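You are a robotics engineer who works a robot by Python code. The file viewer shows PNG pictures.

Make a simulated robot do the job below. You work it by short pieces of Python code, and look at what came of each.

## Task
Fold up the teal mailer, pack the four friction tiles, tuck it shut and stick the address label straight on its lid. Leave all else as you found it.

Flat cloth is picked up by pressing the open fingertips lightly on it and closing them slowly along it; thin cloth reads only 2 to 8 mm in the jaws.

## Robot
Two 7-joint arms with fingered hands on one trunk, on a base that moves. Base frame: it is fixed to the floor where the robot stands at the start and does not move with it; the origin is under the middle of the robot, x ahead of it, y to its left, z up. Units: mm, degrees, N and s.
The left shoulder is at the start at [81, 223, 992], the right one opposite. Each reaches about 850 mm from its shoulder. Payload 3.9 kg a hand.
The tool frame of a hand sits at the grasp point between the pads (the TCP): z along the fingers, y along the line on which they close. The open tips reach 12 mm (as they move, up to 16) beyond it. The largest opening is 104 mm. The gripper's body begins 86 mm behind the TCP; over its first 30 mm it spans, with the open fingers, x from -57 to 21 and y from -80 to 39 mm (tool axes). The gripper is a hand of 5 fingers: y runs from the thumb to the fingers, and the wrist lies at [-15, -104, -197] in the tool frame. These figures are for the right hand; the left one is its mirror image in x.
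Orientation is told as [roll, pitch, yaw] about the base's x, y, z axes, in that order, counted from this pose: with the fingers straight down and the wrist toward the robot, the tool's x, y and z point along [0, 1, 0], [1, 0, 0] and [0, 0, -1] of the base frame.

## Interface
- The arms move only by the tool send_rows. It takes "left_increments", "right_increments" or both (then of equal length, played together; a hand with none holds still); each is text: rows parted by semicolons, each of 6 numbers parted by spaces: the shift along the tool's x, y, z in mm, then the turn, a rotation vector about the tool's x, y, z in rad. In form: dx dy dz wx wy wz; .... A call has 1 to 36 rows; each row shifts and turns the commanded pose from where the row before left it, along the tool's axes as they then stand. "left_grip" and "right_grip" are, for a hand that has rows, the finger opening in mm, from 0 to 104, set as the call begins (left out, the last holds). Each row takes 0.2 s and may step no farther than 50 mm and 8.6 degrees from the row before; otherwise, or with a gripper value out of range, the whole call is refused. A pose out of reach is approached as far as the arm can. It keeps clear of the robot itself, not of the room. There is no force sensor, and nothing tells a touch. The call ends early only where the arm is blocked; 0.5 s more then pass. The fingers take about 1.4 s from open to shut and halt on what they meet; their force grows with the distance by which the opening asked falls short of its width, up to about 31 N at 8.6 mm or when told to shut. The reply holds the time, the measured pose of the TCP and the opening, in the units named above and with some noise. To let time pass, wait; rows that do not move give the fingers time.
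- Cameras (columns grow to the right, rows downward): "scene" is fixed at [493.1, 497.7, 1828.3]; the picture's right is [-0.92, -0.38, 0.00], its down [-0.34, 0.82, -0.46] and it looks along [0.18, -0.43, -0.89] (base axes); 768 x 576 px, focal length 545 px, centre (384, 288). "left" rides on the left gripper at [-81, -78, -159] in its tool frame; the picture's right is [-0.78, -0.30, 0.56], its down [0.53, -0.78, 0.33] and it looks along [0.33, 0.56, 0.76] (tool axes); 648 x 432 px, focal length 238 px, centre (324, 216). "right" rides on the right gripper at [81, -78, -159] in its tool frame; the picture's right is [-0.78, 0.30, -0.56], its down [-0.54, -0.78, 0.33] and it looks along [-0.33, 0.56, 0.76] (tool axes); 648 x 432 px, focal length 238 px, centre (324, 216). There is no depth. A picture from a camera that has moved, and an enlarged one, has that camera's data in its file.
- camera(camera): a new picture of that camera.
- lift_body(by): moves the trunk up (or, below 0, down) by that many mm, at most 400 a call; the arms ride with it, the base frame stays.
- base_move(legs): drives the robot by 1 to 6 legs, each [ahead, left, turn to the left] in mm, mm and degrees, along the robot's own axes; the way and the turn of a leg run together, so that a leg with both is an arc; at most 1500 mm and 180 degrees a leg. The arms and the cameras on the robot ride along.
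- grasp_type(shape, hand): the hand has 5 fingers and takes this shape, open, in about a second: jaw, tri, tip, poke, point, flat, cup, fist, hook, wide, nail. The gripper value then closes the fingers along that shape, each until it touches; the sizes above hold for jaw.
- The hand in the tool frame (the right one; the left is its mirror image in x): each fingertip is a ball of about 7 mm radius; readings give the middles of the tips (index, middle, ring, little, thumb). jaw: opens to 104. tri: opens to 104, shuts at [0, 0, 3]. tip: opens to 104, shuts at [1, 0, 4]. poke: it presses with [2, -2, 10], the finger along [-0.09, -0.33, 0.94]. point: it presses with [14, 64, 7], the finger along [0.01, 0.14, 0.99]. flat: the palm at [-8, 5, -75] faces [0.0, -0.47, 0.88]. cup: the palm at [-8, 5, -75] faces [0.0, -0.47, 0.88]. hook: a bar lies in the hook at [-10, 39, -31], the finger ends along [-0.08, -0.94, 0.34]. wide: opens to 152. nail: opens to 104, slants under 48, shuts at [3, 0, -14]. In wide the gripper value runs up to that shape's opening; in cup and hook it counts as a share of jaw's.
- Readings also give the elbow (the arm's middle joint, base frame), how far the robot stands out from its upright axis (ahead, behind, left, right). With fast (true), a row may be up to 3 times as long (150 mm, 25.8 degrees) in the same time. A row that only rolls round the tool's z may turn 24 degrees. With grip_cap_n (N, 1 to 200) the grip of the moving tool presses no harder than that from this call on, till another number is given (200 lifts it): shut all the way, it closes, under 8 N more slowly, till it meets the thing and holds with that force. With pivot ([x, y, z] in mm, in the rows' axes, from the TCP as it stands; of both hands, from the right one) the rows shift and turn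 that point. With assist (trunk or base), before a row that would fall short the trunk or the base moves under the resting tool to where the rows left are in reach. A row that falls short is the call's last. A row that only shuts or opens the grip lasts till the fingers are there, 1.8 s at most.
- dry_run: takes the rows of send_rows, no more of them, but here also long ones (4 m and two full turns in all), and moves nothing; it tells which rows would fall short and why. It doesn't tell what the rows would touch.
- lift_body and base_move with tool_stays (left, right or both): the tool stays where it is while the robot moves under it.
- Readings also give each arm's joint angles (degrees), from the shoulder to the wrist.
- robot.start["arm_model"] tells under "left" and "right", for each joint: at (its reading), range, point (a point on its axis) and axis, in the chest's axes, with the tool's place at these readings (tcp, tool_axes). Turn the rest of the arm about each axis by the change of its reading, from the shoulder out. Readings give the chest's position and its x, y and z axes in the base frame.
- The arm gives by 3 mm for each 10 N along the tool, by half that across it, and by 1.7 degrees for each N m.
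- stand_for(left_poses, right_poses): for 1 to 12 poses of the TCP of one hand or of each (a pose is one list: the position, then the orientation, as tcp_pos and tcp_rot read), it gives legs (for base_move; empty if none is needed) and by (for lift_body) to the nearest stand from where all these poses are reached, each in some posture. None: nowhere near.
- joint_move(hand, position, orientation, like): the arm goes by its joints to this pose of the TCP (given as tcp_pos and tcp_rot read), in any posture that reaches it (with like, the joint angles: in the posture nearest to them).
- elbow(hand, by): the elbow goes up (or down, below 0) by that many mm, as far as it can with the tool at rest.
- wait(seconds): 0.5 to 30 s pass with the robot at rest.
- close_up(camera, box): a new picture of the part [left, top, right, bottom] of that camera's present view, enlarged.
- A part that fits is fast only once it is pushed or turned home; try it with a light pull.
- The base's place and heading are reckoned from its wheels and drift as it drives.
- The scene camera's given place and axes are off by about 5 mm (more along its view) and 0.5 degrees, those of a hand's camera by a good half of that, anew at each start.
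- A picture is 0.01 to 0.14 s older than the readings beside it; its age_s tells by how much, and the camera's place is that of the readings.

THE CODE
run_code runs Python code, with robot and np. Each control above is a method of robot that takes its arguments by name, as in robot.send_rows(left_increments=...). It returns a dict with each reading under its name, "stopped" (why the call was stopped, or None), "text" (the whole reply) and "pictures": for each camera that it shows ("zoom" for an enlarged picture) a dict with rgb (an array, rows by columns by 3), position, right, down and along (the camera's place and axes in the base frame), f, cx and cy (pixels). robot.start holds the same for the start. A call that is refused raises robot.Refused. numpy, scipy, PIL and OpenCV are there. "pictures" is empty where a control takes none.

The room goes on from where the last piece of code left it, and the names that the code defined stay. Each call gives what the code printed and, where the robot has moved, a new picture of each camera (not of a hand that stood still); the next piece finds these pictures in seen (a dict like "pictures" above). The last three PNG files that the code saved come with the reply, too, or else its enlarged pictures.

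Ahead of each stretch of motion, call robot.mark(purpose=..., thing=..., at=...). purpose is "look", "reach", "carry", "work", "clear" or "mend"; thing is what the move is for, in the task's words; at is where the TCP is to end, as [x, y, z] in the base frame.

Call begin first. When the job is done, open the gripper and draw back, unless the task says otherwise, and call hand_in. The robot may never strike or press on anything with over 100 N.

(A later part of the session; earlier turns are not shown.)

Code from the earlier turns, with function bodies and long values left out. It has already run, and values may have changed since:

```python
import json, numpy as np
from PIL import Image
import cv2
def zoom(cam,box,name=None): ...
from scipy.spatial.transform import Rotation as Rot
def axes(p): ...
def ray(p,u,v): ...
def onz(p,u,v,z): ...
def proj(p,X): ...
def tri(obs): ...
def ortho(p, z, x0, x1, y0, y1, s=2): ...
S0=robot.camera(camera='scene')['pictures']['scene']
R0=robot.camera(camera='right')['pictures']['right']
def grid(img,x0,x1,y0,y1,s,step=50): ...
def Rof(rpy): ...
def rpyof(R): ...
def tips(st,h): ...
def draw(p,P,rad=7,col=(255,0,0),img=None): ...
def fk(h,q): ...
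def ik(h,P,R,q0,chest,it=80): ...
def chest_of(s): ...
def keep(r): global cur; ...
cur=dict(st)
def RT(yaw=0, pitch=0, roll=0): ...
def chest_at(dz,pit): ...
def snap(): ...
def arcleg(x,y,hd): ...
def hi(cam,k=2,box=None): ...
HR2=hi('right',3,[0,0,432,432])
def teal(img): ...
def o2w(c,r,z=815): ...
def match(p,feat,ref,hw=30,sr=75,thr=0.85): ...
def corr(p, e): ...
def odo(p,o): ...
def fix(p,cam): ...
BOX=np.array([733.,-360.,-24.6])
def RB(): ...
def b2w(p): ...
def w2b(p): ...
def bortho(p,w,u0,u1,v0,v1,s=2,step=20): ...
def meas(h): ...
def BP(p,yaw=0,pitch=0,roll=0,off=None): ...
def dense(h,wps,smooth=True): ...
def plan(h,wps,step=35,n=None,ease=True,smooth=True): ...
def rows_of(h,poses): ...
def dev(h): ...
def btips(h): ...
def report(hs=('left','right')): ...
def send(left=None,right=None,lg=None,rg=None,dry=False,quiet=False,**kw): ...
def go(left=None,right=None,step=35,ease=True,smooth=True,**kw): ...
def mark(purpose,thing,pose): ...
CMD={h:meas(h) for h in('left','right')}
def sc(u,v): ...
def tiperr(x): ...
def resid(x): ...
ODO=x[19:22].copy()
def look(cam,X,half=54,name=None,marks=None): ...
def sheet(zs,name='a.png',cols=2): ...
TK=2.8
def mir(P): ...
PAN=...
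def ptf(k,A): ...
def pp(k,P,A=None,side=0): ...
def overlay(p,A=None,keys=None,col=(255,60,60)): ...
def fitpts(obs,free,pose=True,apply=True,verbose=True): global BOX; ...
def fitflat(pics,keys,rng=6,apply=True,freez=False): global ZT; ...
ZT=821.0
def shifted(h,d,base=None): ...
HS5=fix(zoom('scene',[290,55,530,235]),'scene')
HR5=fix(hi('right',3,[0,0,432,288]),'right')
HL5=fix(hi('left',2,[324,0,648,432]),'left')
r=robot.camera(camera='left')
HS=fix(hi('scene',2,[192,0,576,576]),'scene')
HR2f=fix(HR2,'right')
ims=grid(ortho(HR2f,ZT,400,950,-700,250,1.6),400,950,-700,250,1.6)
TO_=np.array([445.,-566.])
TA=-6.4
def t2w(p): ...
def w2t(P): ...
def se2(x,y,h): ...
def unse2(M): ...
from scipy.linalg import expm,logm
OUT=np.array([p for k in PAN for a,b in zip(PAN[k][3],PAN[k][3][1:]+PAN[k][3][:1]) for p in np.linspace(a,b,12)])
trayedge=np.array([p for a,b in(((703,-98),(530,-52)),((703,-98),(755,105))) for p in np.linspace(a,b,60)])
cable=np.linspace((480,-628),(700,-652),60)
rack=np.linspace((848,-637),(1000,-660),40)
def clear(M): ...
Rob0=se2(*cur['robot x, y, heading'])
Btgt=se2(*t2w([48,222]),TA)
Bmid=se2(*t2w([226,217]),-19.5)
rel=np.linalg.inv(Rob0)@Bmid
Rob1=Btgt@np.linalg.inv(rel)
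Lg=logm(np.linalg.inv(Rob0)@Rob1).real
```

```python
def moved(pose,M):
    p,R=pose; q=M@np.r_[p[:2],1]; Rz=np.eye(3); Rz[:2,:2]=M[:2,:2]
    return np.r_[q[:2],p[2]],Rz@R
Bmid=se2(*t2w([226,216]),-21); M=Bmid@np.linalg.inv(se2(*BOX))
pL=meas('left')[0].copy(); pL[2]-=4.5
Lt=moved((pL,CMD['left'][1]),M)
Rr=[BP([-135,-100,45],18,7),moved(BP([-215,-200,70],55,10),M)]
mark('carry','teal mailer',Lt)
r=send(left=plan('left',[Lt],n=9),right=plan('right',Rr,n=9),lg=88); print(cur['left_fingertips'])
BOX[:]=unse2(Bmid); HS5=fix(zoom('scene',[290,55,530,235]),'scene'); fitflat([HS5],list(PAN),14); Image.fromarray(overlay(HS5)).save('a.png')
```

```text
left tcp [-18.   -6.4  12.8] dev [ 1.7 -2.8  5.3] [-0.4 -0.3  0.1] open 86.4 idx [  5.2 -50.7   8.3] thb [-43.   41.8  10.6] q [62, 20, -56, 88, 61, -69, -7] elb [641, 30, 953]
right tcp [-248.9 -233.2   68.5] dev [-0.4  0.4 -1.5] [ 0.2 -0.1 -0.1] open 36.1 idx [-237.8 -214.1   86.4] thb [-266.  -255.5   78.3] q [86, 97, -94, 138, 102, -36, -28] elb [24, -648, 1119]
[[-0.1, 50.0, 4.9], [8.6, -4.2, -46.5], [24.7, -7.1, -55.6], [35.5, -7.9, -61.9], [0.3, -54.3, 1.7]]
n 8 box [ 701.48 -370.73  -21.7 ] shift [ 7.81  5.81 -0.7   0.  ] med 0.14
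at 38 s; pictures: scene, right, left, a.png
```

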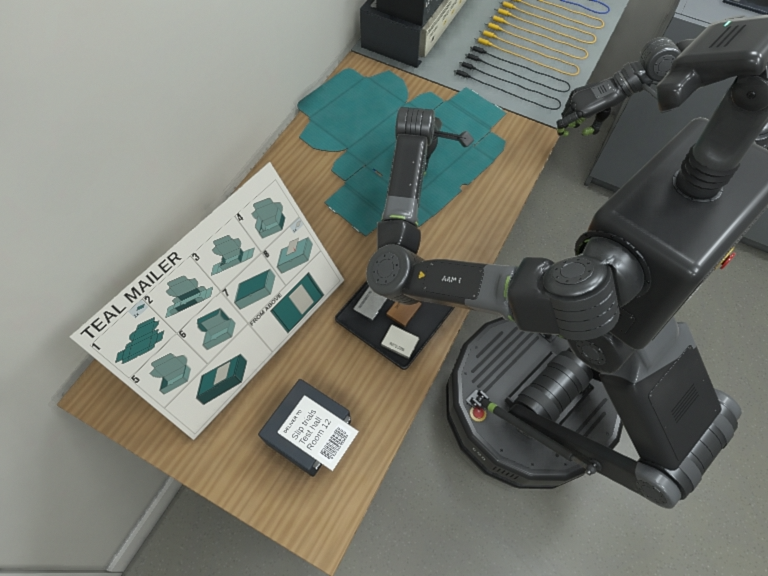

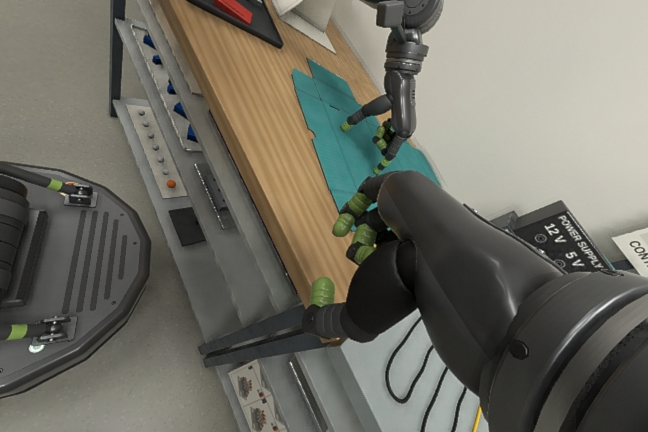

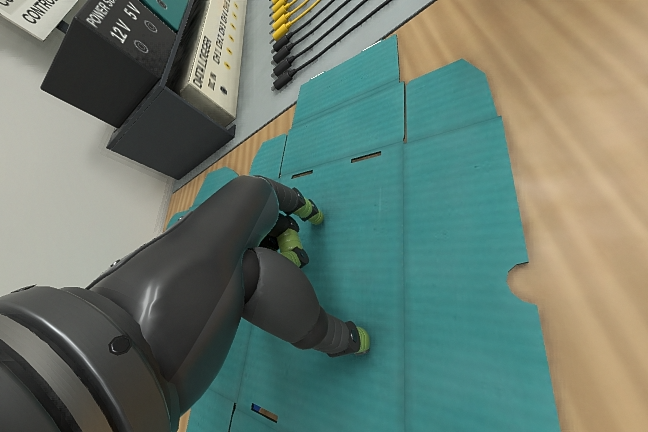

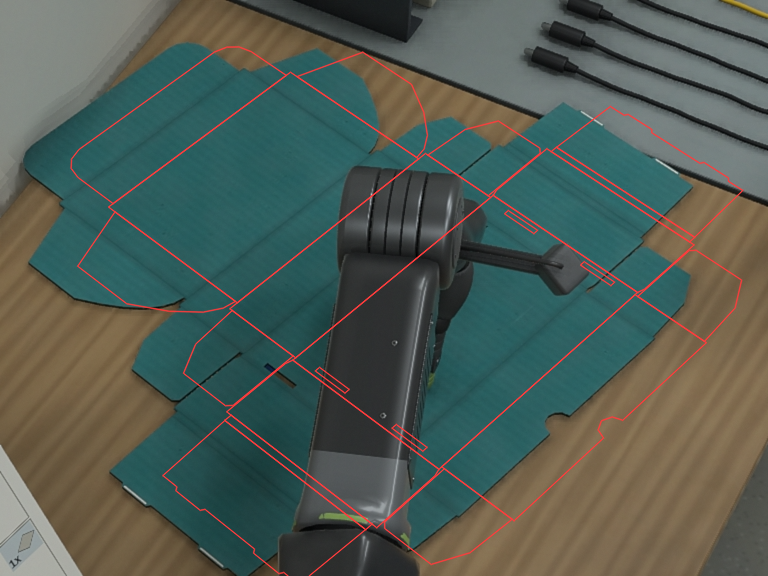

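```python
BOX[:]=[738.3,-360.6,-21.6]; fitflat([HS5],list(PAN),8)
Lr=BP([-70,135,60],-45,-7); Rr=BP([-70,-135,60],45,-7)
mark('mend','teal mailer',Lr)
r=go([shifted('left',[-3,8,22]),Lr],Rr,step=30)
keep(robot.grasp_type(shape='flat',hand='left')); r=keep(robot.grasp_type(shape='flat',hand='right')); print(r['text']); report()
```

```text
n 382 box [ 738.15 -360.4   -21.69] shift [-0.15  0.2  -0.09  0.  ] med 0.13
left tcp [-69.1 133.7  61.5] dev [ 0.9 -1.3  1.5] [-0.2  0.4 -0.3] open 88.3 idx [-33.6  97.4  51.6] thb [-105.7  170.8   64.8] q [60, 40, -49, 111, 63, -84, 13] elb [646, 144, 979]
right tcp [ -69.7 -136.2   60.1] dev [ 0.3 -1.2  0.1] [ 0.2 -0.2  0.1] open 36.1 idx [ -52.4 -116.4   70.8] thb [ -87.8 -152.2   77.6] q [96, 48, -96, 107, 82, -55, 13] elb [292, -660, 1117]
clock: 42.5
left_tcp_pos: [723.5, -210.6, 882.4]
left_tcp_rot: [-0.4, 7.1, -67.0]
left_opening: 96.0
left_shape: flat
left_fingertips: [[-11.9, 96.1, -24.8], [11.3, 100.4, -12.5], [32.8, 96.9, -24.7], [55.3, 75.3, -35.8], [-41.3, 56.5, -47.2]]
left_joint angles: [60.4, 39.9, -49.0, 110.6, 62.9, -84.3, 13.3]
left_elbow: [646.4, 144.5, 978.9]
right_tcp_pos: [623.2, -460.9, 880.8]
right_tcp_rot: [0.0, 6.8, 23.4]
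right_opening: 95.8
right_shape: flat
right_fingertips: [[11.5, 94.6, -21.7], [-10.6, 98.1, -12.9], [-32.5, 89.5, -14.7], [-54.4, 65.4, -26.6], [48.0, 53.3, -46.6]]
right_joint angles: [95.9, 48.3, -95.6, 106.9, 82.4, -55.4, 13.2]
right_elbow: [292.0, -659.7, 1116.9]
trunk travel left (down, up): [-236.0, 156.0]
robot x, y, heading: [236.6, -133.1, -24.3]
stands out: [585.0, 401.0, 500.0, 523.0]
chest position: [234.9, -134.5, 1118.0]
chest axes: [[0.9075, -0.4098, -0.0922], [0.4116, 0.9114, 0.0001], [0.084, -0.038, 0.9957]]
left tcp [-69.  133.8  61.4] dev [ 1.  -1.2  1.4] [-0.2  0.4 -0.3] open 96.0 idx [-8.1 55.5 74.2] thb [-54.6  60.9 101.5] q [60, 40, -49, 111, 63, -84, 13] elb [646, 144, 979]
right tcp [ -69.7 -135.9   59.8] dev [ 0.3 -0.9 -0.2] [ 0.1 -0.1  0.1] open 95.8 idx [ -9.7 -59.4  70.1] thb [-62.4 -60.6  99.8] q [96, 48, -96, 107, 82, -55, 13] elb [292, -660, 1117]
at 43 s; pictures: scene, right, left
```

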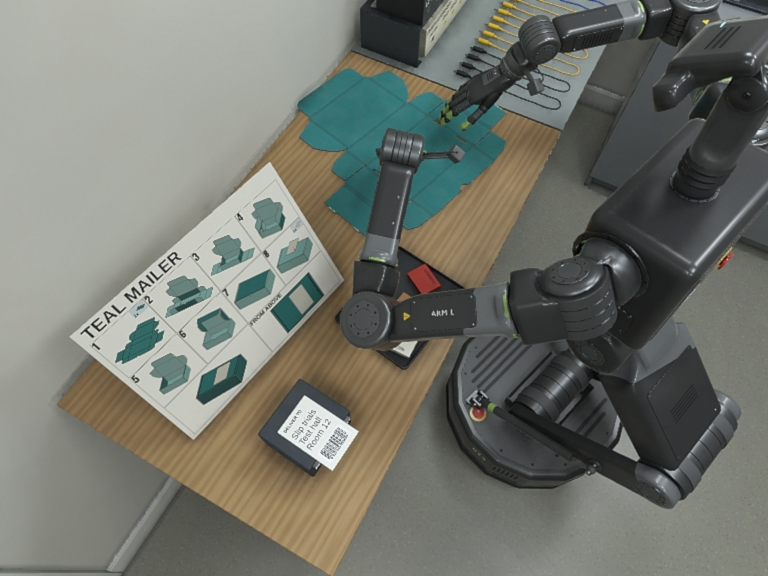

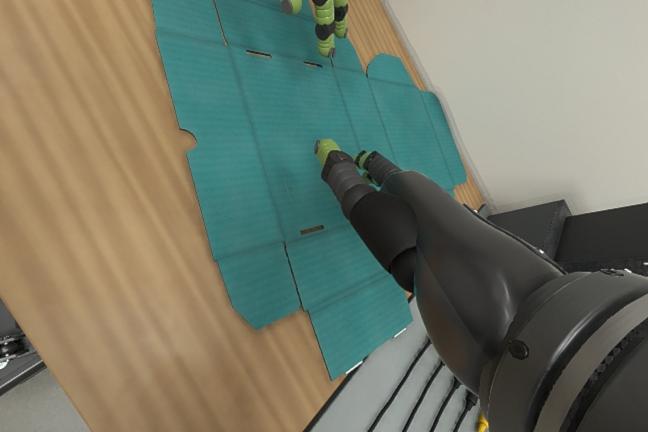

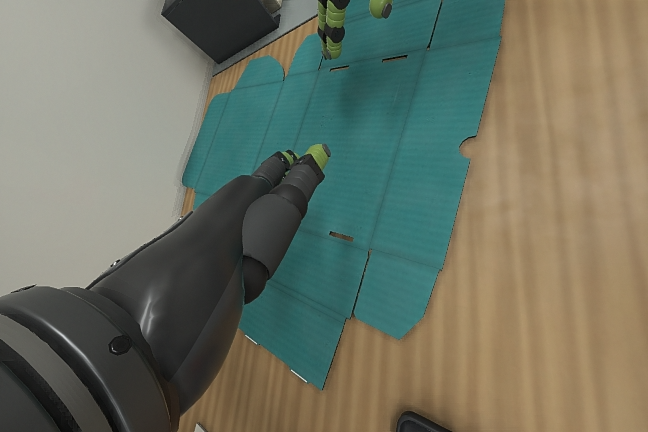

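```python
r=keep(robot.wait(seconds=0.5)); print(cur['left_fingertips'],cur['right_fingertips']); report()
e=fix(zoom('scene',[425,35,553,131+0]),'scene'); Image.fromarray(draw(e,tips(cur,'right'))).save('a.png')
f=fix(zoom('left',[290,0,420,87]),'left'); g=fix(zoom('right',[260,0,390,87]),'right'); h_=fix(zoom('right',[290,120,452,228]),'right')
sheet([draw(f,tips(cur,'right')),draw(g,tips(cur,'left')),draw(h_,tips(cur,'right'))],'b.png',3)
```

```text
[[-11.9, 96.1, -24.8], [11.0, 103.4, -15.4], [32.8, 96.9, -24.7], [55.3, 75.3, -35.8], [-41.3, 56.5, -47.2]] [[13.3, 97.0, -25.5], [-11.0, 106.4, -19.9], [-33.0, 96.1, -21.9], [-54.9, 74.9, -35.9], [40.3, 56.8, -47.2]]
left tcp [-69.  133.8  61.5] dev [ 1.  -1.2  1.5] [-0.2  0.4 -0.3] open 96.0 idx [-8.1 55.5 74.3] thb [-54.6  60.9 101.6] q [60, 40, -49, 111, 63, -84, 13] elb [646, 144, 979]
right tcp [ -69.8 -135.9   59.9] dev [ 0.2 -0.9 -0.1] [ 0.1 -0.1  0.1] open 0.0 idx [ -9.  -56.2  73.7] thb [-54.5 -63.6 100. ] q [96, 48, -96, 107, 82, -55, 13] elb [292, -660, 1117]
at 43 s; pictures: scene, right, a.png, b.png
```

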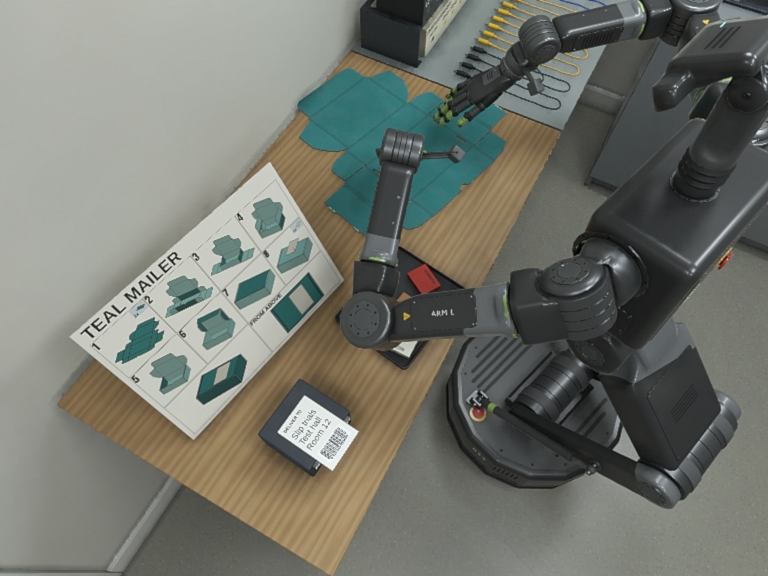

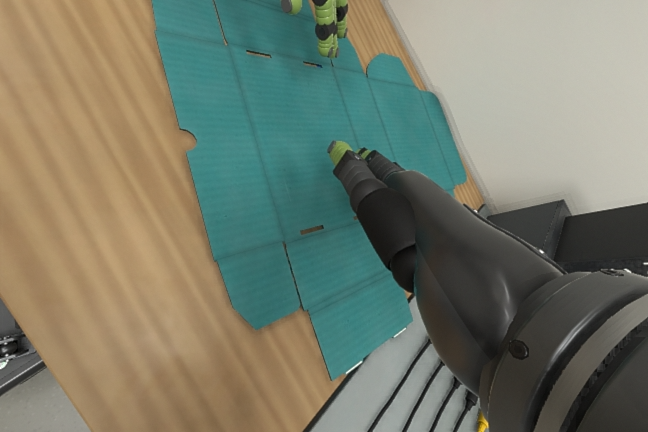

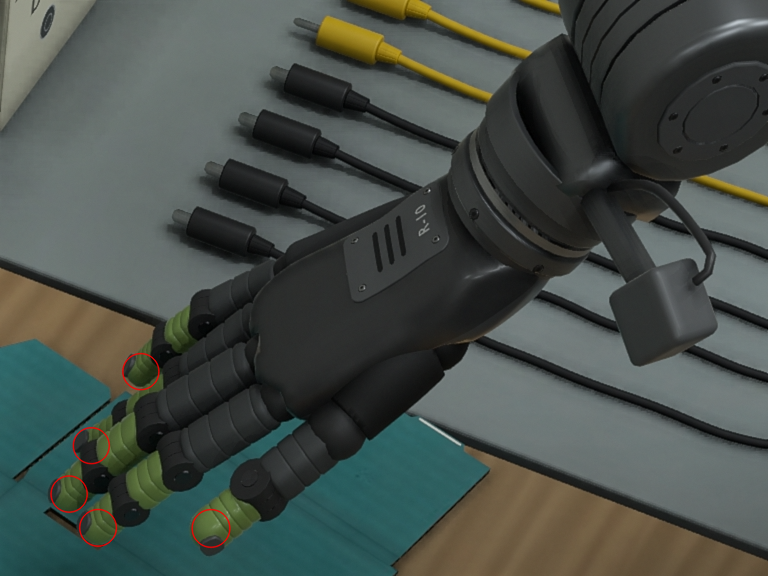

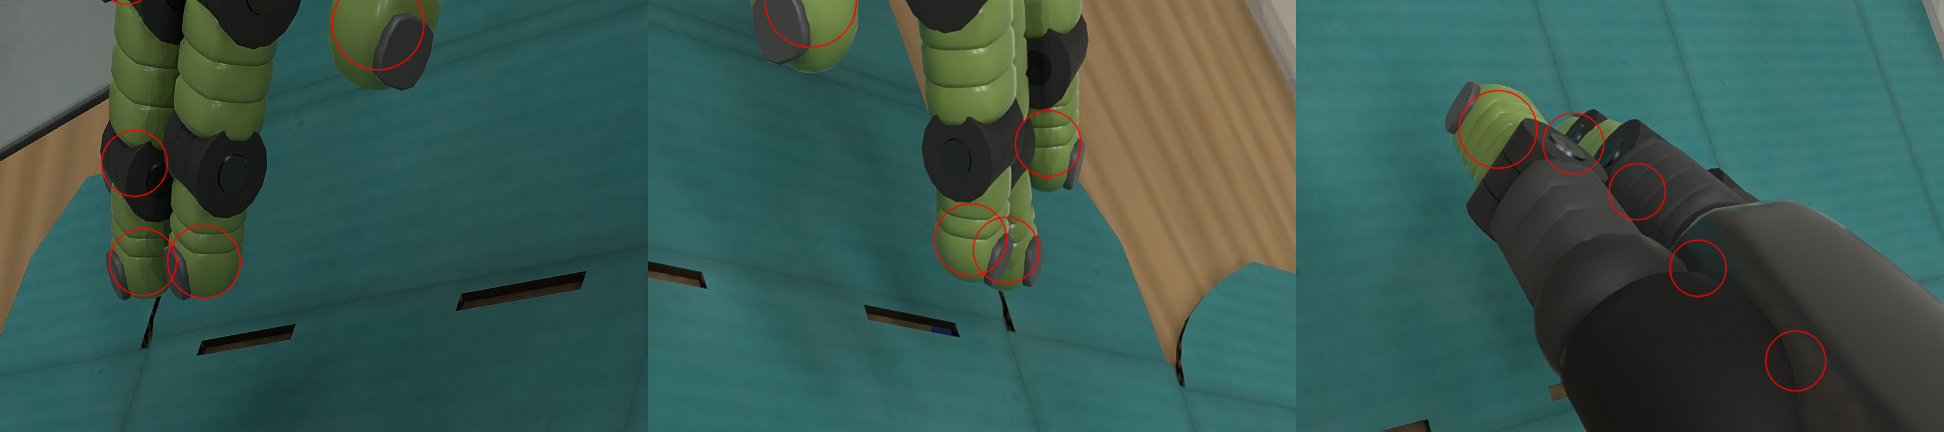

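```python
CMD={h:meas(h) for h in('left','right')}
MID={'right':np.array([-11,106.4,-19.9]),'left':np.array([11,106.4,-19.9])}
IDX={'right':np.array([13,97,-25.5]),'left':np.array([-13,97,-25.5])}
Lp=BP([5,68,4],-45,2,off=MID['left']); Rp=BP([5,-68,4],45,2,off=MID['right'])
mark('reach','teal mailer',Lp)
r=go([BP([5,68,22],-45,1,off=MID['left']),Lp],[BP([5,-68,22],45,1,off=MID['right']),Rp],step=14)
for h in('left','right'): print(cur[h+'_fingertips'],btips(h)[:3].tolist())
```

```text
left tcp [-75.3 136.1 -17.2] dev [2.2 1.2 2.4] [-0.5 -1.1  0.1] open 96.0 idx [-16.8  60.8  12.7] thb [-65.6  67.8  32.6] q [44, 46, -50, 114, 52, -63, 11] elb [601, 190, 941]
right tcp [ -79.2 -133.2  -19.1] dev [-1.7  1.7  0.5] [ 0.4 -0.1 -0.2] open 0.0 idx [-20.5 -56.3  10.5] thb [-68.6 -66.2  30.6] q [83, 53, -97, 110, 65, -38, 18] elb [265, -666, 1070]
[[-11.9, 96.1, -24.8], [10.9, 106.4, -18.9], [33.5, 98.5, -23.3], [55.3, 75.3, -35.8], [-41.2, 57.7, -47.0]] [[-16.8, 60.8, 12.7], [6.8, 69.5, 7.5], [17.0, 91.2, 11.6]]
[[13.3, 97.0, -25.5], [-11.5, 108.2, -20.6], [-33.2, 96.7, -23.7], [-54.4, 75.2, -37.8], [40.3, 56.8, -47.2]] [[-20.5, -56.3, 10.5], [5.0, -65.9, 6.0], [12.1, -89.5, 8.5]]
at 45 s; pictures: scene, right, left
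```

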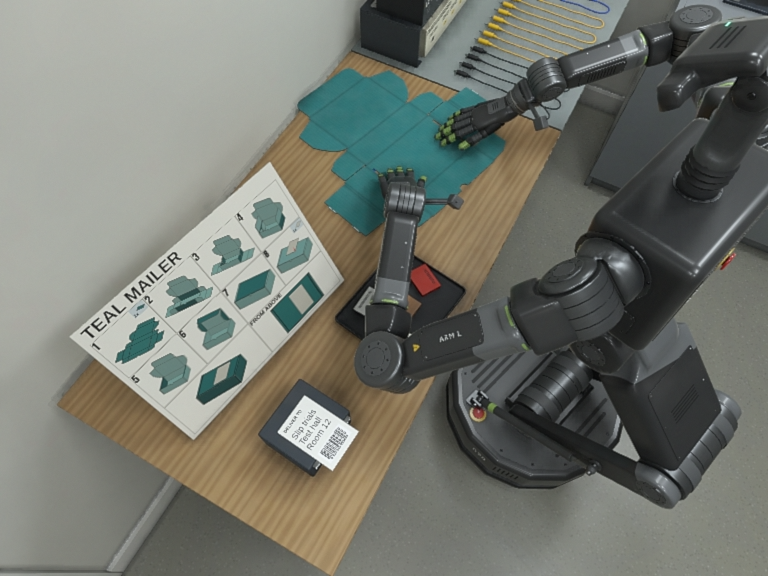

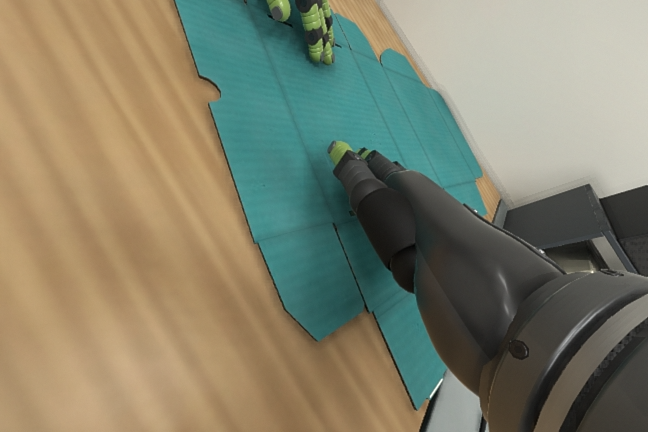

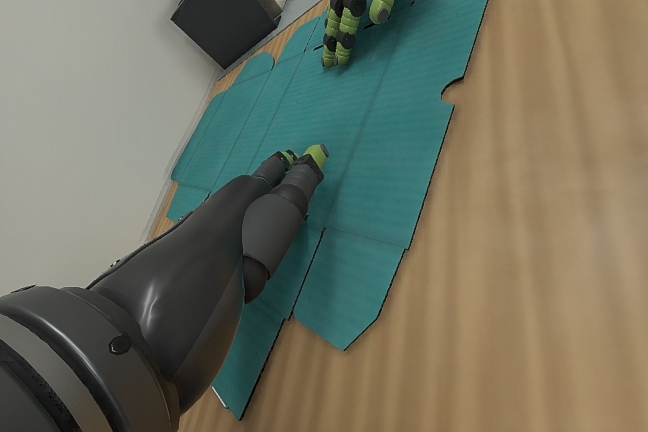

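```python
M=Bmid@np.linalg.inv(se2(*BOX)); Bprev=BOX.copy()
Ld=shifted('left',[0,0,-1.5]); Rd=shifted('right',[0,0,-2]); 
mark('carry','teal mailer',moved(Ld,M))
r=go([Ld,moved(Ld,M)],[Rd,moved(Rd,M)],step=9,smooth=False)
def findflat(keys=None,box=[290,55,560,258],span=50,rot=4):
    """coarse search, then fine fit, of the flat panels in the scene picture"""
    p=fix(zoom('scene',box),'scene'); keys=keys or list(PAN); best=None; B0=BOX.copy()
    T=np.zeros((560,600),np.float32)
    for k in keys: cv2.fillPoly(T,[np.array([(300-v,380-u) for u,v in PAN[k][3]]).round().astype(np.int32)],1)
    for dh in np.arange(-rot,rot+.1,1):
        BOX[:]=B0+[0,0,dh]; im=bortho(p,TK,-180-span,380+span,-300-span,300+span,1,0); a=im.astype(np.float32)
        S=teal(im)-np.clip((a[...,0]-a[...,2])/25,0,1)
        m=cv2.matchTemplate(S,2*T-1,cv2.TM_CCORR); _,mx,_,loc=cv2.minMaxLoc(m)
        if best is None or mx>best[0]: best=(mx,np.r_[b2w([span-loc[1],span-loc[0],0])[:2],BOX[2]])
    BOX[:]=best[1]; fitflat([p],keys,6); print('moved by',(BOX-B0).round(1),'table coords',w2t(BOX).round(1),round(BOX[2]-TA,1)); return p
BOX[:]=unse2(Bmid); p=findflat(); Image.fromarray(overlay(p)).save('a.png')
for h in('left','right'): print(cur[h+'_fingertips'],btips(h)[:3].tolist())
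```

```text
left tcp [-112.7  101.4  -19.8] dev [ 1.7 -1.1  1.3] [-0.3 -0.9  0.4] open 0.1 idx [-52.8  27.    9.6] thb [-101.6   33.1   29.7] q [42, 42, -52, 121, 43, -68, 20] elb [596, 176, 924]
right tcp [-110.9 -166.8  -19.3] dev [0.3 0.5 2.3] [ 0.7 -0.8 -0.3] open 0.0 idx [-53.4 -89.5  11.4] thb [-101.7  -99.9   30.8] q [82, 61, -98, 116, 65, -36, 15] elb [221, -678, 1071]
n 362 box [ 727.53 -364.67  -21.45] shift [-0.52  0.43 -0.45  0.  ] med 0.37
moved by [33.9 11.9 -0.4] table coords [[258.3 231.6]] -15.0
[[-11.9, 96.1, -24.8], [11.2, 107.5, -22.6], [33.5, 98.5, -23.3], [55.3, 75.3, -35.8], [-41.2, 57.7, -47.0]] [[-44.4, 35.1, 9.6], [-20.0, 43.7, 8.1], [-11.0, 65.9, 8.5]]
[[13.3, 97.0, -25.5], [-10.5, 106.9, -20.2], [-33.4, 98.0, -23.8], [-54.4, 75.2, -37.8], [40.3, 56.8, -47.2]] [[-45.5, -81.4, 11.4], [-21.4, -91.0, 6.7], [-11.6, -113.6, 9.8]]
at 47 s; pictures: scene, right, left, a.png
```

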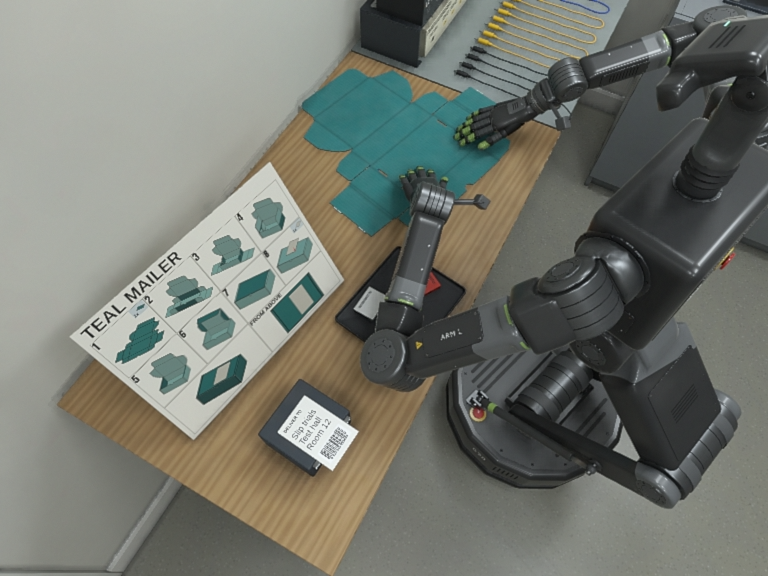

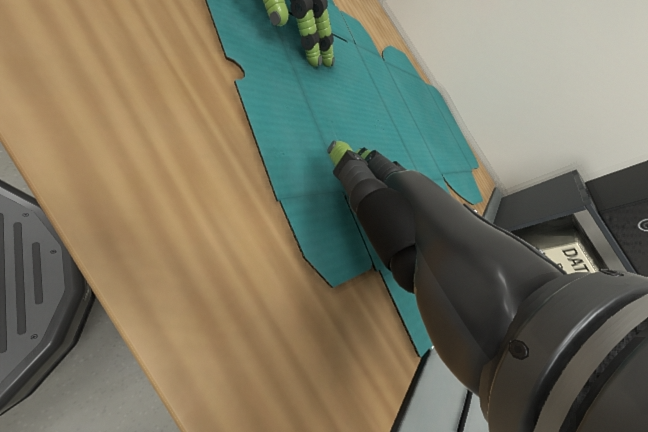

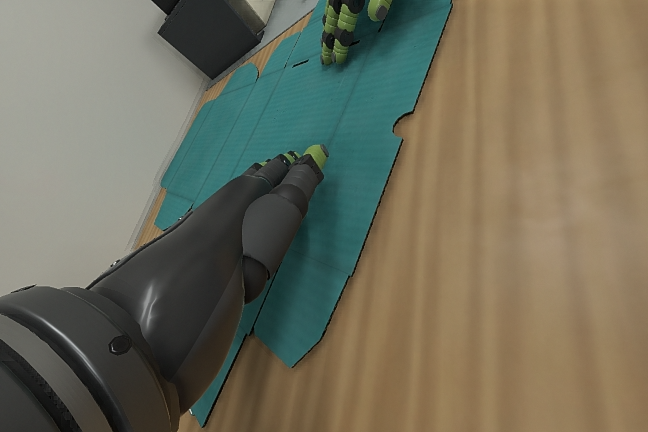

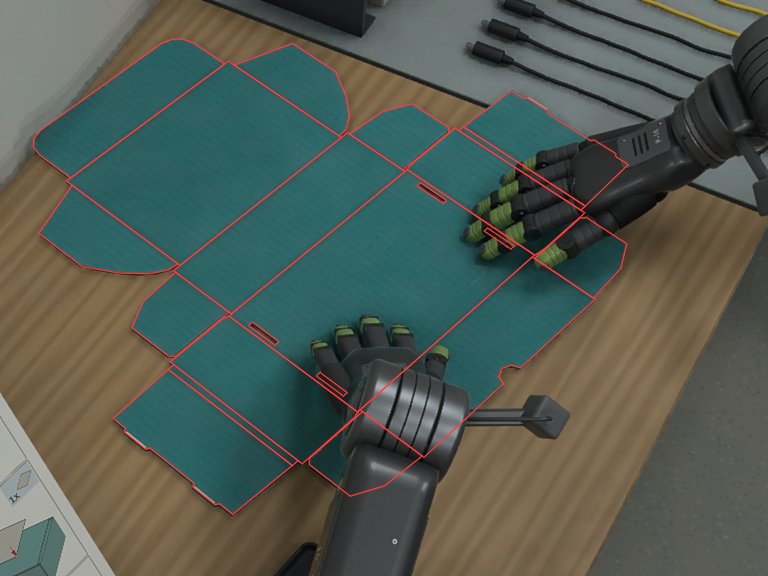

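```python
def FP(h,p,yaw=0,pitch=0,roll=0,off=None):
    """pose of the flat hand: middle fingertip at p; yaw>0 turns the fingers inward for either hand"""
    s=1 if h=='right' else -1
    return BP(p,s*yaw,pitch,s*roll,off=MID[h] if off is None else off)
W={h:[FP(h,[-5,s*90 if h=='right' else 65,30],42,-6),FP(h,[75,s*190,35],28,-33),FP(h,[88,s*196,18],25,-35),FP(h,[88,s*196,6],25,-35),FP(h,[78,s*186.5,6],25,-35)] for h,s in(('left',1),('right',-1))}
W['right'][0]=FP('right',[-5,-110,30],42,-6)
mark('mend','teal mailer',W['left'][-1])
seq={h:plan(h,W[h][:3],n=10) for h in W}
for h in W:
    c0=CMD[h]; CMD[h]=W[h][2]; seq[h]+=plan(h,W[h][3:],n=4,smooth=False); CMD[h]=c0
r=send(**seq)
for h in('left','right'): print(cur[h+'_fingertips'],btips(h)[:3].tolist())
sheet([look('left',tips(cur,'right')[1],40),look('right',tips(cur,'left')[1],40),look('scene',tips(cur,'right')[1],64),look('scene',tips(cur,'left')[1],64)])
```

```text
left tcp [-16.4 218.6  49.4] dev [-0.4  0.4 -1.3] [ 0.2 -0.3  0.3] open 0.1 idx [ 62.7 169.   13.6] thb [ 33.8 150.2  54.8] q [73, 32, -58, 80, 66, -103, 17] elb [671, 88, 1022]
right tcp [ -15.3 -217.4   50. ] dev [ 0.7  0.8 -0.7] [ 0.1 -0.1 -0.3] open 0.0 idx [  64.7 -165.9   15.4] thb [  34.7 -150.    56.3] q [98, 35, -100, 73, 94, -81, 10] elb [362, -621, 1126]
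[[-12.3, 96.4, -23.5], [10.7, 105.6, -19.6], [33.5, 98.5, -23.3], [55.3, 75.3, -35.8], [-41.2, 57.7, -47.0]] [[62.7, 169.0, 13.6], [77.1, 187.7, 5.3], [83.3, 209.9, 12.5]]
[[13.3, 97.0, -25.5], [-11.1, 105.6, -19.6], [-33.4, 98.0, -23.8], [-54.4, 75.2, -37.8], [40.3, 56.8, -47.2]] [[64.7, -165.9, 15.4], [78.2, -186.5, 5.6], [84.0, -208.4, 13.4]]
at 50 s; pictures: scene, right, left, a.png
```

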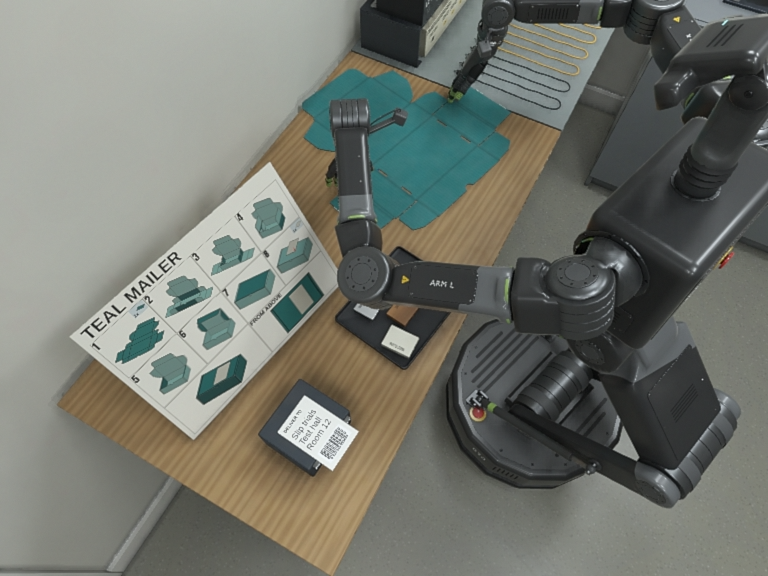

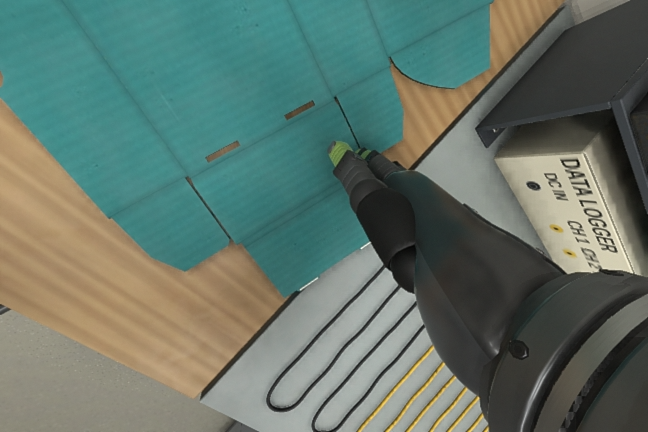

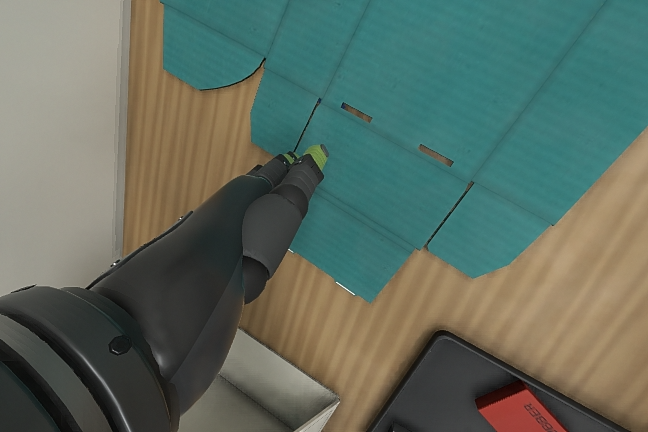

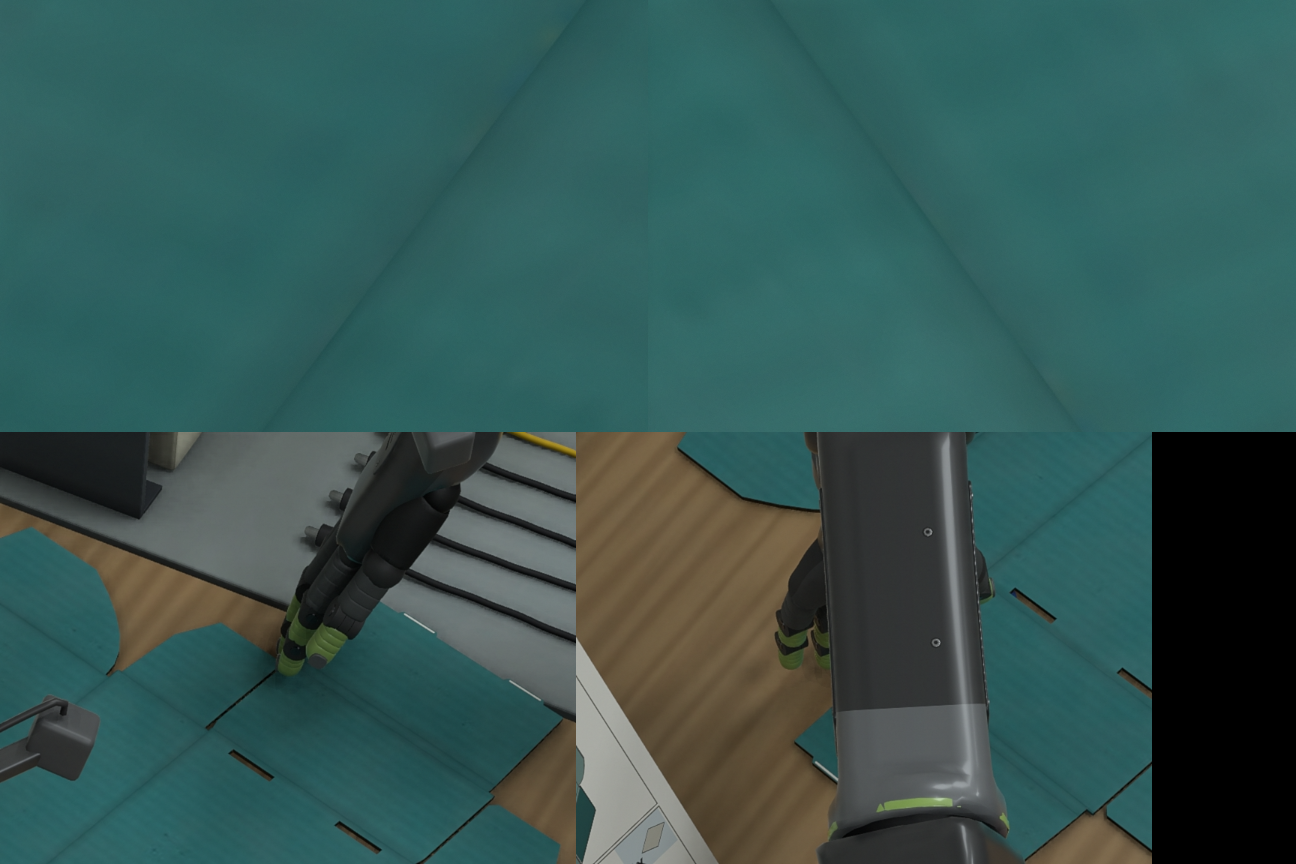

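```python
Bmid=se2(*t2w([226,216]),-21); M=Bmid@np.linalg.inv(se2(*BOX))
Ld=shifted('left',[-1,-1,-2.5]); Rd=shifted('right',[-1,0,-2.5])
mark('carry','teal mailer',moved(Ld,M))
r=go([Ld,moved(Ld,M)],[Rd,moved(Rd,M)],step=8,smooth=False)
BOX[:]=unse2(Bmid); p=findflat(); Image.fromarray(overlay(p)).save('a.png')
for h in('left','right'): print(cur[h+'_fingertips'],btips(h)[:3].tolist())
```

```text
left tcp [-45.6 194.   47.6] dev [ 0.2  0.4 -0.6] [ 0.  -1.   0.4] open 0.1 idx [ 34.3 145.   12.9] thb [  5.2 126.1  53.9] q [73, 34, -61, 88, 69, -102, 26] elb [672, 98, 1023]
right tcp [ -42.5 -239.4   48.9] dev [-0.1  2.4  0.7] [ 0.1 -0.6  0. ] open 0.0 idx [  37.  -186.8   15.1] thb [   6.5 -171.4   55.6] q [98, 41, -100, 81, 93, -80, 11] elb [327, -644, 1127]
n 371 box [ 695.37 -375.23  -20.71] shift [-0.3  -1.13  0.29  0.  ] med 0.37
moved by [1.7 1.3 0.3] table coords [[227.5 217.5]] -14.3
[[-12.3, 96.4, -23.5], [10.7, 106.3, -17.8], [33.5, 98.5, -23.3], [55.3, 75.3, -35.8], [-41.2, 57.7, -47.0]] [[62.5, 165.8, 12.9], [76.8, 184.6, 2.8], [83.3, 206.7, 11.9]]
[[13.3, 97.0, -25.5], [-10.4, 105.9, -19.3], [-33.4, 98.0, -23.8], [-54.4, 75.2, -37.8], [40.3, 56.8, -47.2]] [[61.0, -166.1, 15.1], [74.4, -186.0, 5.0], [80.4, -208.5, 13.3]]
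at 53 s; pictures: scene, right, left, a.png
```

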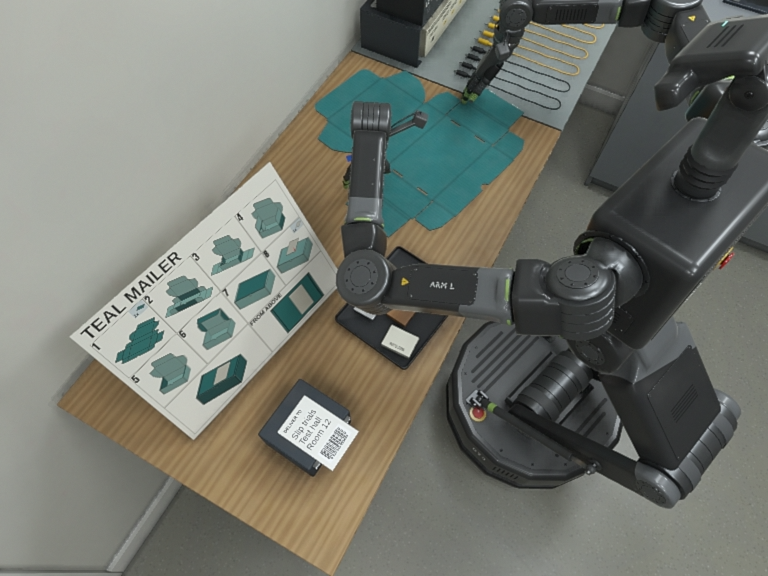

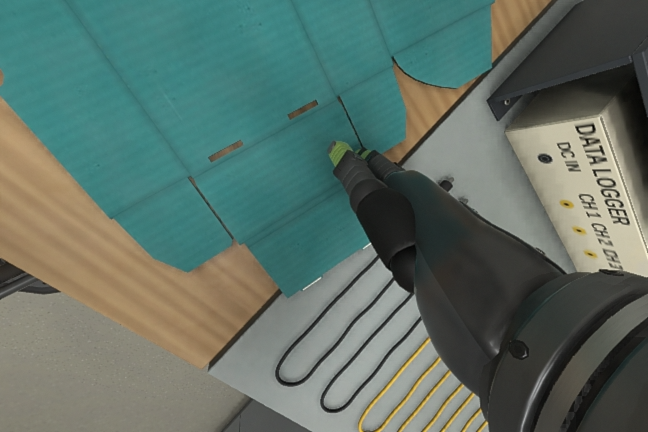

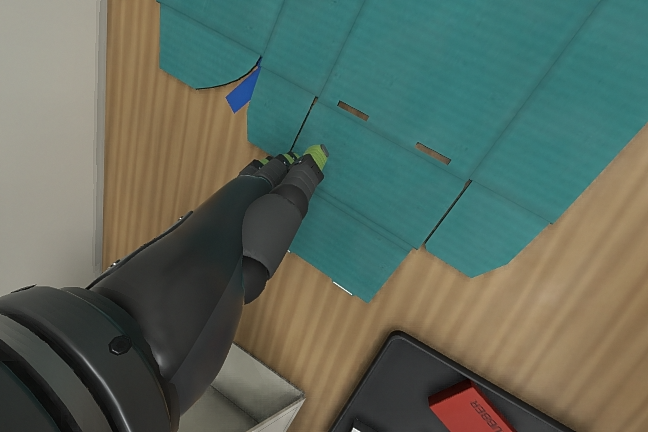

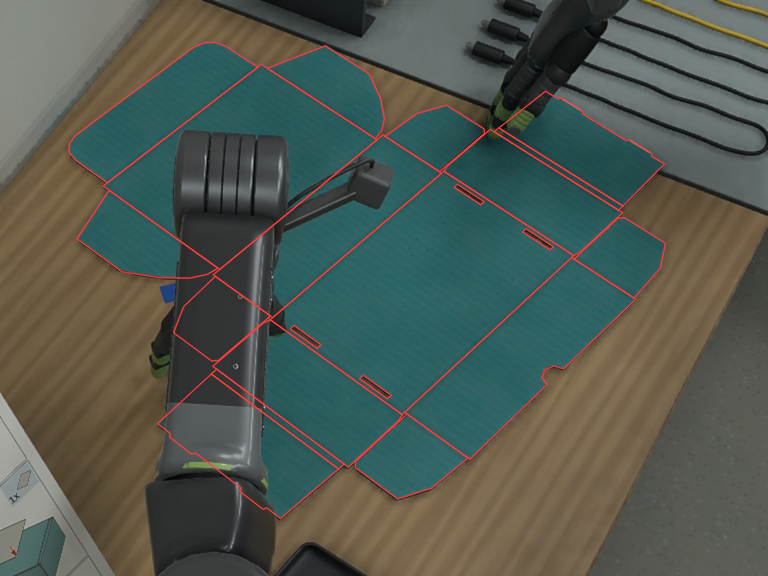

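```python
Rob0=se2(*cur['robot x, y, heading']); rel=np.linalg.inv(Rob0)@se2(*BOX); Btgt=se2(*t2w([47,221]),TA); Rob1=Btgt@np.linalg.inv(rel)
Lg=logm(np.linalg.inv(Rob0)@Rob1).real
print(unse2(rel),unse2(Rob1),[clear(Rob0@expm(Lg*s)@rel) for s in np.linspace(0,1,8)])
def basemove(x,y,hd,**kw):
    global CMD
    A=se2(*cur['robot x, y, heading']); r=keep(robot.base_move(legs=[arcleg(x,y,hd)],**kw)); M=se2(*cur['robot x, y, heading'])@np.linalg.inv(A)
    print('stopped',r['stopped'],cur['robot x, y, heading'])
    stay=kw.get('tool_stays')
    for h in CMD:
        if stay not in(h,'both'): CMD[h]=moved(CMD[h],M)
    return M
mark('carry','teal mailer',moved(CMD['left'],Rob1@np.linalg.inv(Rob0)))
M=basemove(*unse2(Rob1)); BOX[:]=unse2(M@se2(*BOX)); report()
p=findflat(box=[340,70,620,280]); Image.fromarray(overlay(p)).save('a.png')
```

```text
[517.7661721  -31.88455136   3.59292574] [  11.96330581 -230.3692983    -9.99292574] [[27, 15, 27], [14, 18, 37], [16, 21, 49], [20, 23, 65], [21, 24, 83], [24, 25, 101], [29, 25, 121], [34, 24, 140]]
stopped None [11.4, -233.9, -10.3]
left tcp [-17.7 219.7  48.4] dev [-0.7  4.2  0.2] [-0.2 -0.7 -0.1] open 0.1 idx [ 61.  168.8  13.5] thb [ 31.7 150.7  54.7] q [73, 34, -61, 88, 70, -102, 25] elb [377, 99, 1022]
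right tcp [ -19.1 -216.1   49.5] dev [0.1 3.9 1.3] [ 0.  -0.4 -0.1] open 0.0 idx [  61.1 -164.8   15.4] thb [  31.  -148.8   56. ] q [98, 41, -100, 81, 93, -80, 11] elb [227, -702, 1131]
n 251 box [ 508.74 -358.04   -7.13] shift [-0.3   0.1  -0.42  0.  ] med 0.37
moved by [-6.4 -0.2 -0.4] table coords [[ 40.2 213.8]] -0.7
at 57 s; pictures: scene, right, left, a.png
```

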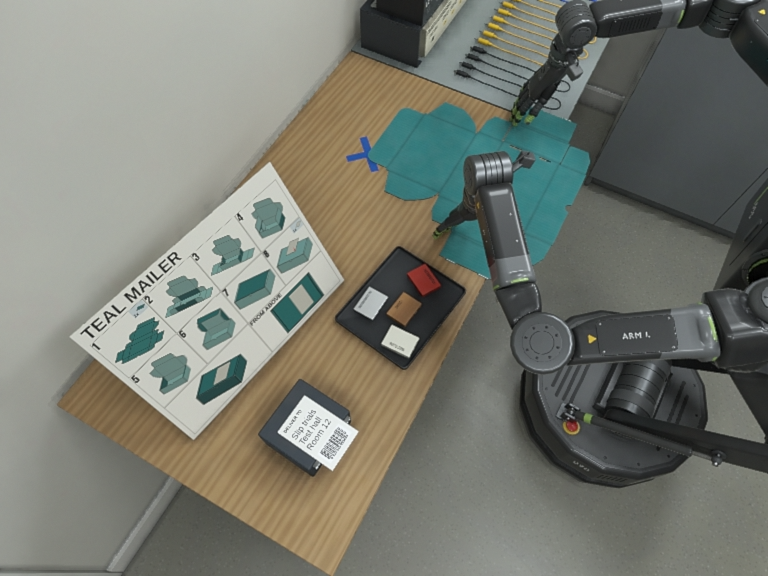

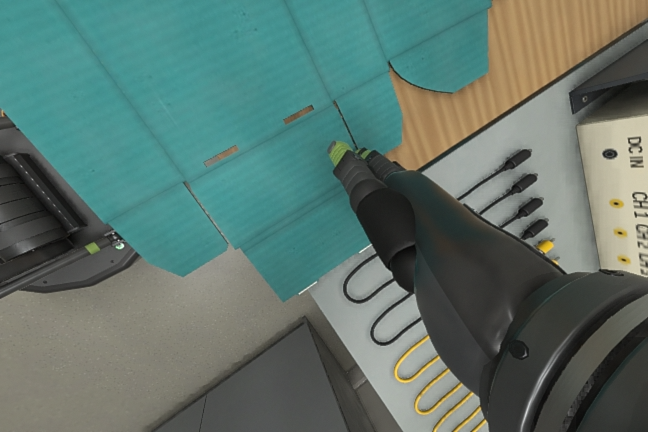

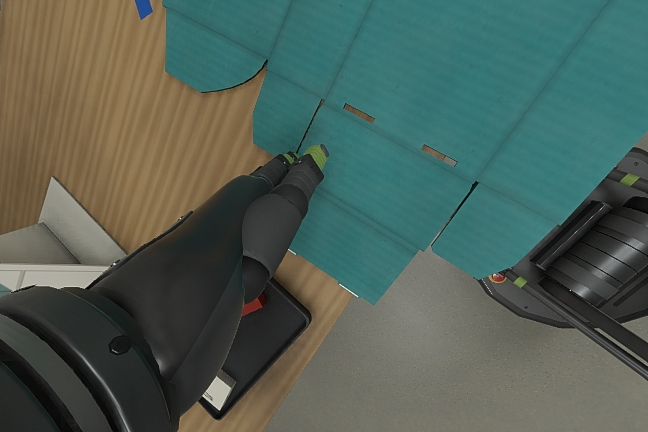

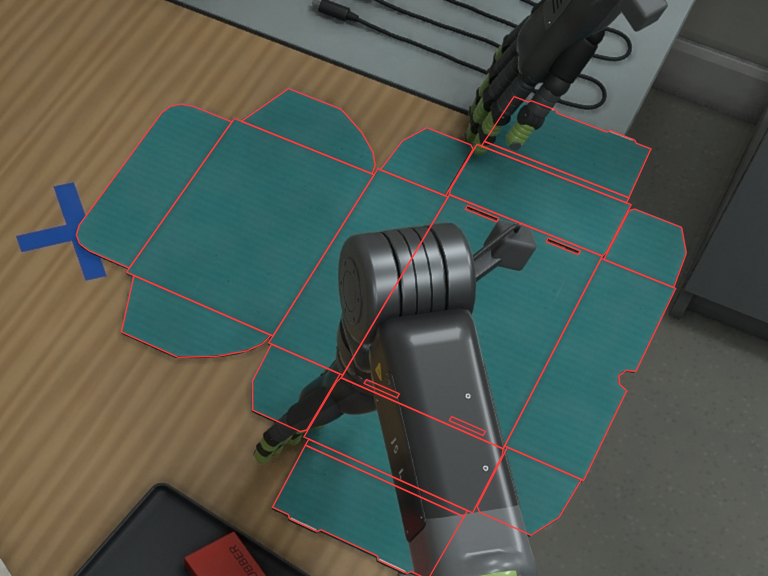

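```python
def regist(Bs,Bh):
    """Bs: box as the scene camera has it; Bh: as the hand cameras have it"""
    global ODO,TO_,TA
    D=se2(*Bh)@np.linalg.inv(se2(*Bs))
    C=se2(237,-133,0); Mo=se2(ODO[0],ODO[1],0)@C@se2(0,0,ODO[2])@np.linalg.inv(C)
    Mn=D@Mo; h=unse2(Mn)[2]; t=(Mn@[237,-133,1])[:2]-[237,-133]; ODO=np.array([t[0],t[1],h])
    T=unse2(D@se2(*TO_,TA)); TO_=T[:2]; TA=T[2]; print('odo',ODO.round(2))
Bs=BOX.copy()
HL6=fix(hi('left',2,[0,0,648,432]),'left'); HR6=fix(hi('right',2,[0,0,648,432]),'right')
for pics in([HL6],[HR6]): fitflat(pics,list(PAN),10,apply=False)
fitflat([HL6,HR6],list(PAN),10,apply=False,freez=True)
fitflat([HL6,HR6],list(PAN),10); regist(Bs,BOX)
Image.fromarray(overlay(HL6)).save('a.png'); Image.fromarray(overlay(HR6)).save('b.png'); print(w2t(BOX)); report()
```

```text
n 129 box [ 509.92 -357.98   -6.98] shift [1.18 0.06 0.14 0.  ] med 0.17
n 105 box [ 509.42 -357.32   -6.81] shift [0.68 0.72 0.32 0.  ] med 0.12
n 234 box [ 509.97 -357.6    -6.99] shift [ 1.23  0.44  0.14 -0.17] med 0.37
n 235 box [ 509.82 -357.62   -6.99] shift [1.08 0.42 0.14 0.  ] med 0.37
odo [ 0.4  -0.92 -0.08]
[[ 40.16434506 213.76693452]]
left tcp [-13.5 220.   48.4] dev [-0.7  4.2  0.2] [-0.2 -0.7 -0.1] open 0.1 idx [ 65.4 169.6  13.5] thb [ 36.2 151.3  54.7] q [73, 34, -61, 88, 70, -102, 25] elb [377, 99, 1022]
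right tcp [ -12.8 -215.7   49.5] dev [0.1 3.9 1.3] [ 0.  -0.4 -0.1] open 0.0 idx [  67.2 -164.    15.4] thb [  37.  -148.2   56. ] q [98, 41, -100, 81, 93, -80, 11] elb [227, -702, 1131]
at 57 s; pictures: a.png, b.png
```

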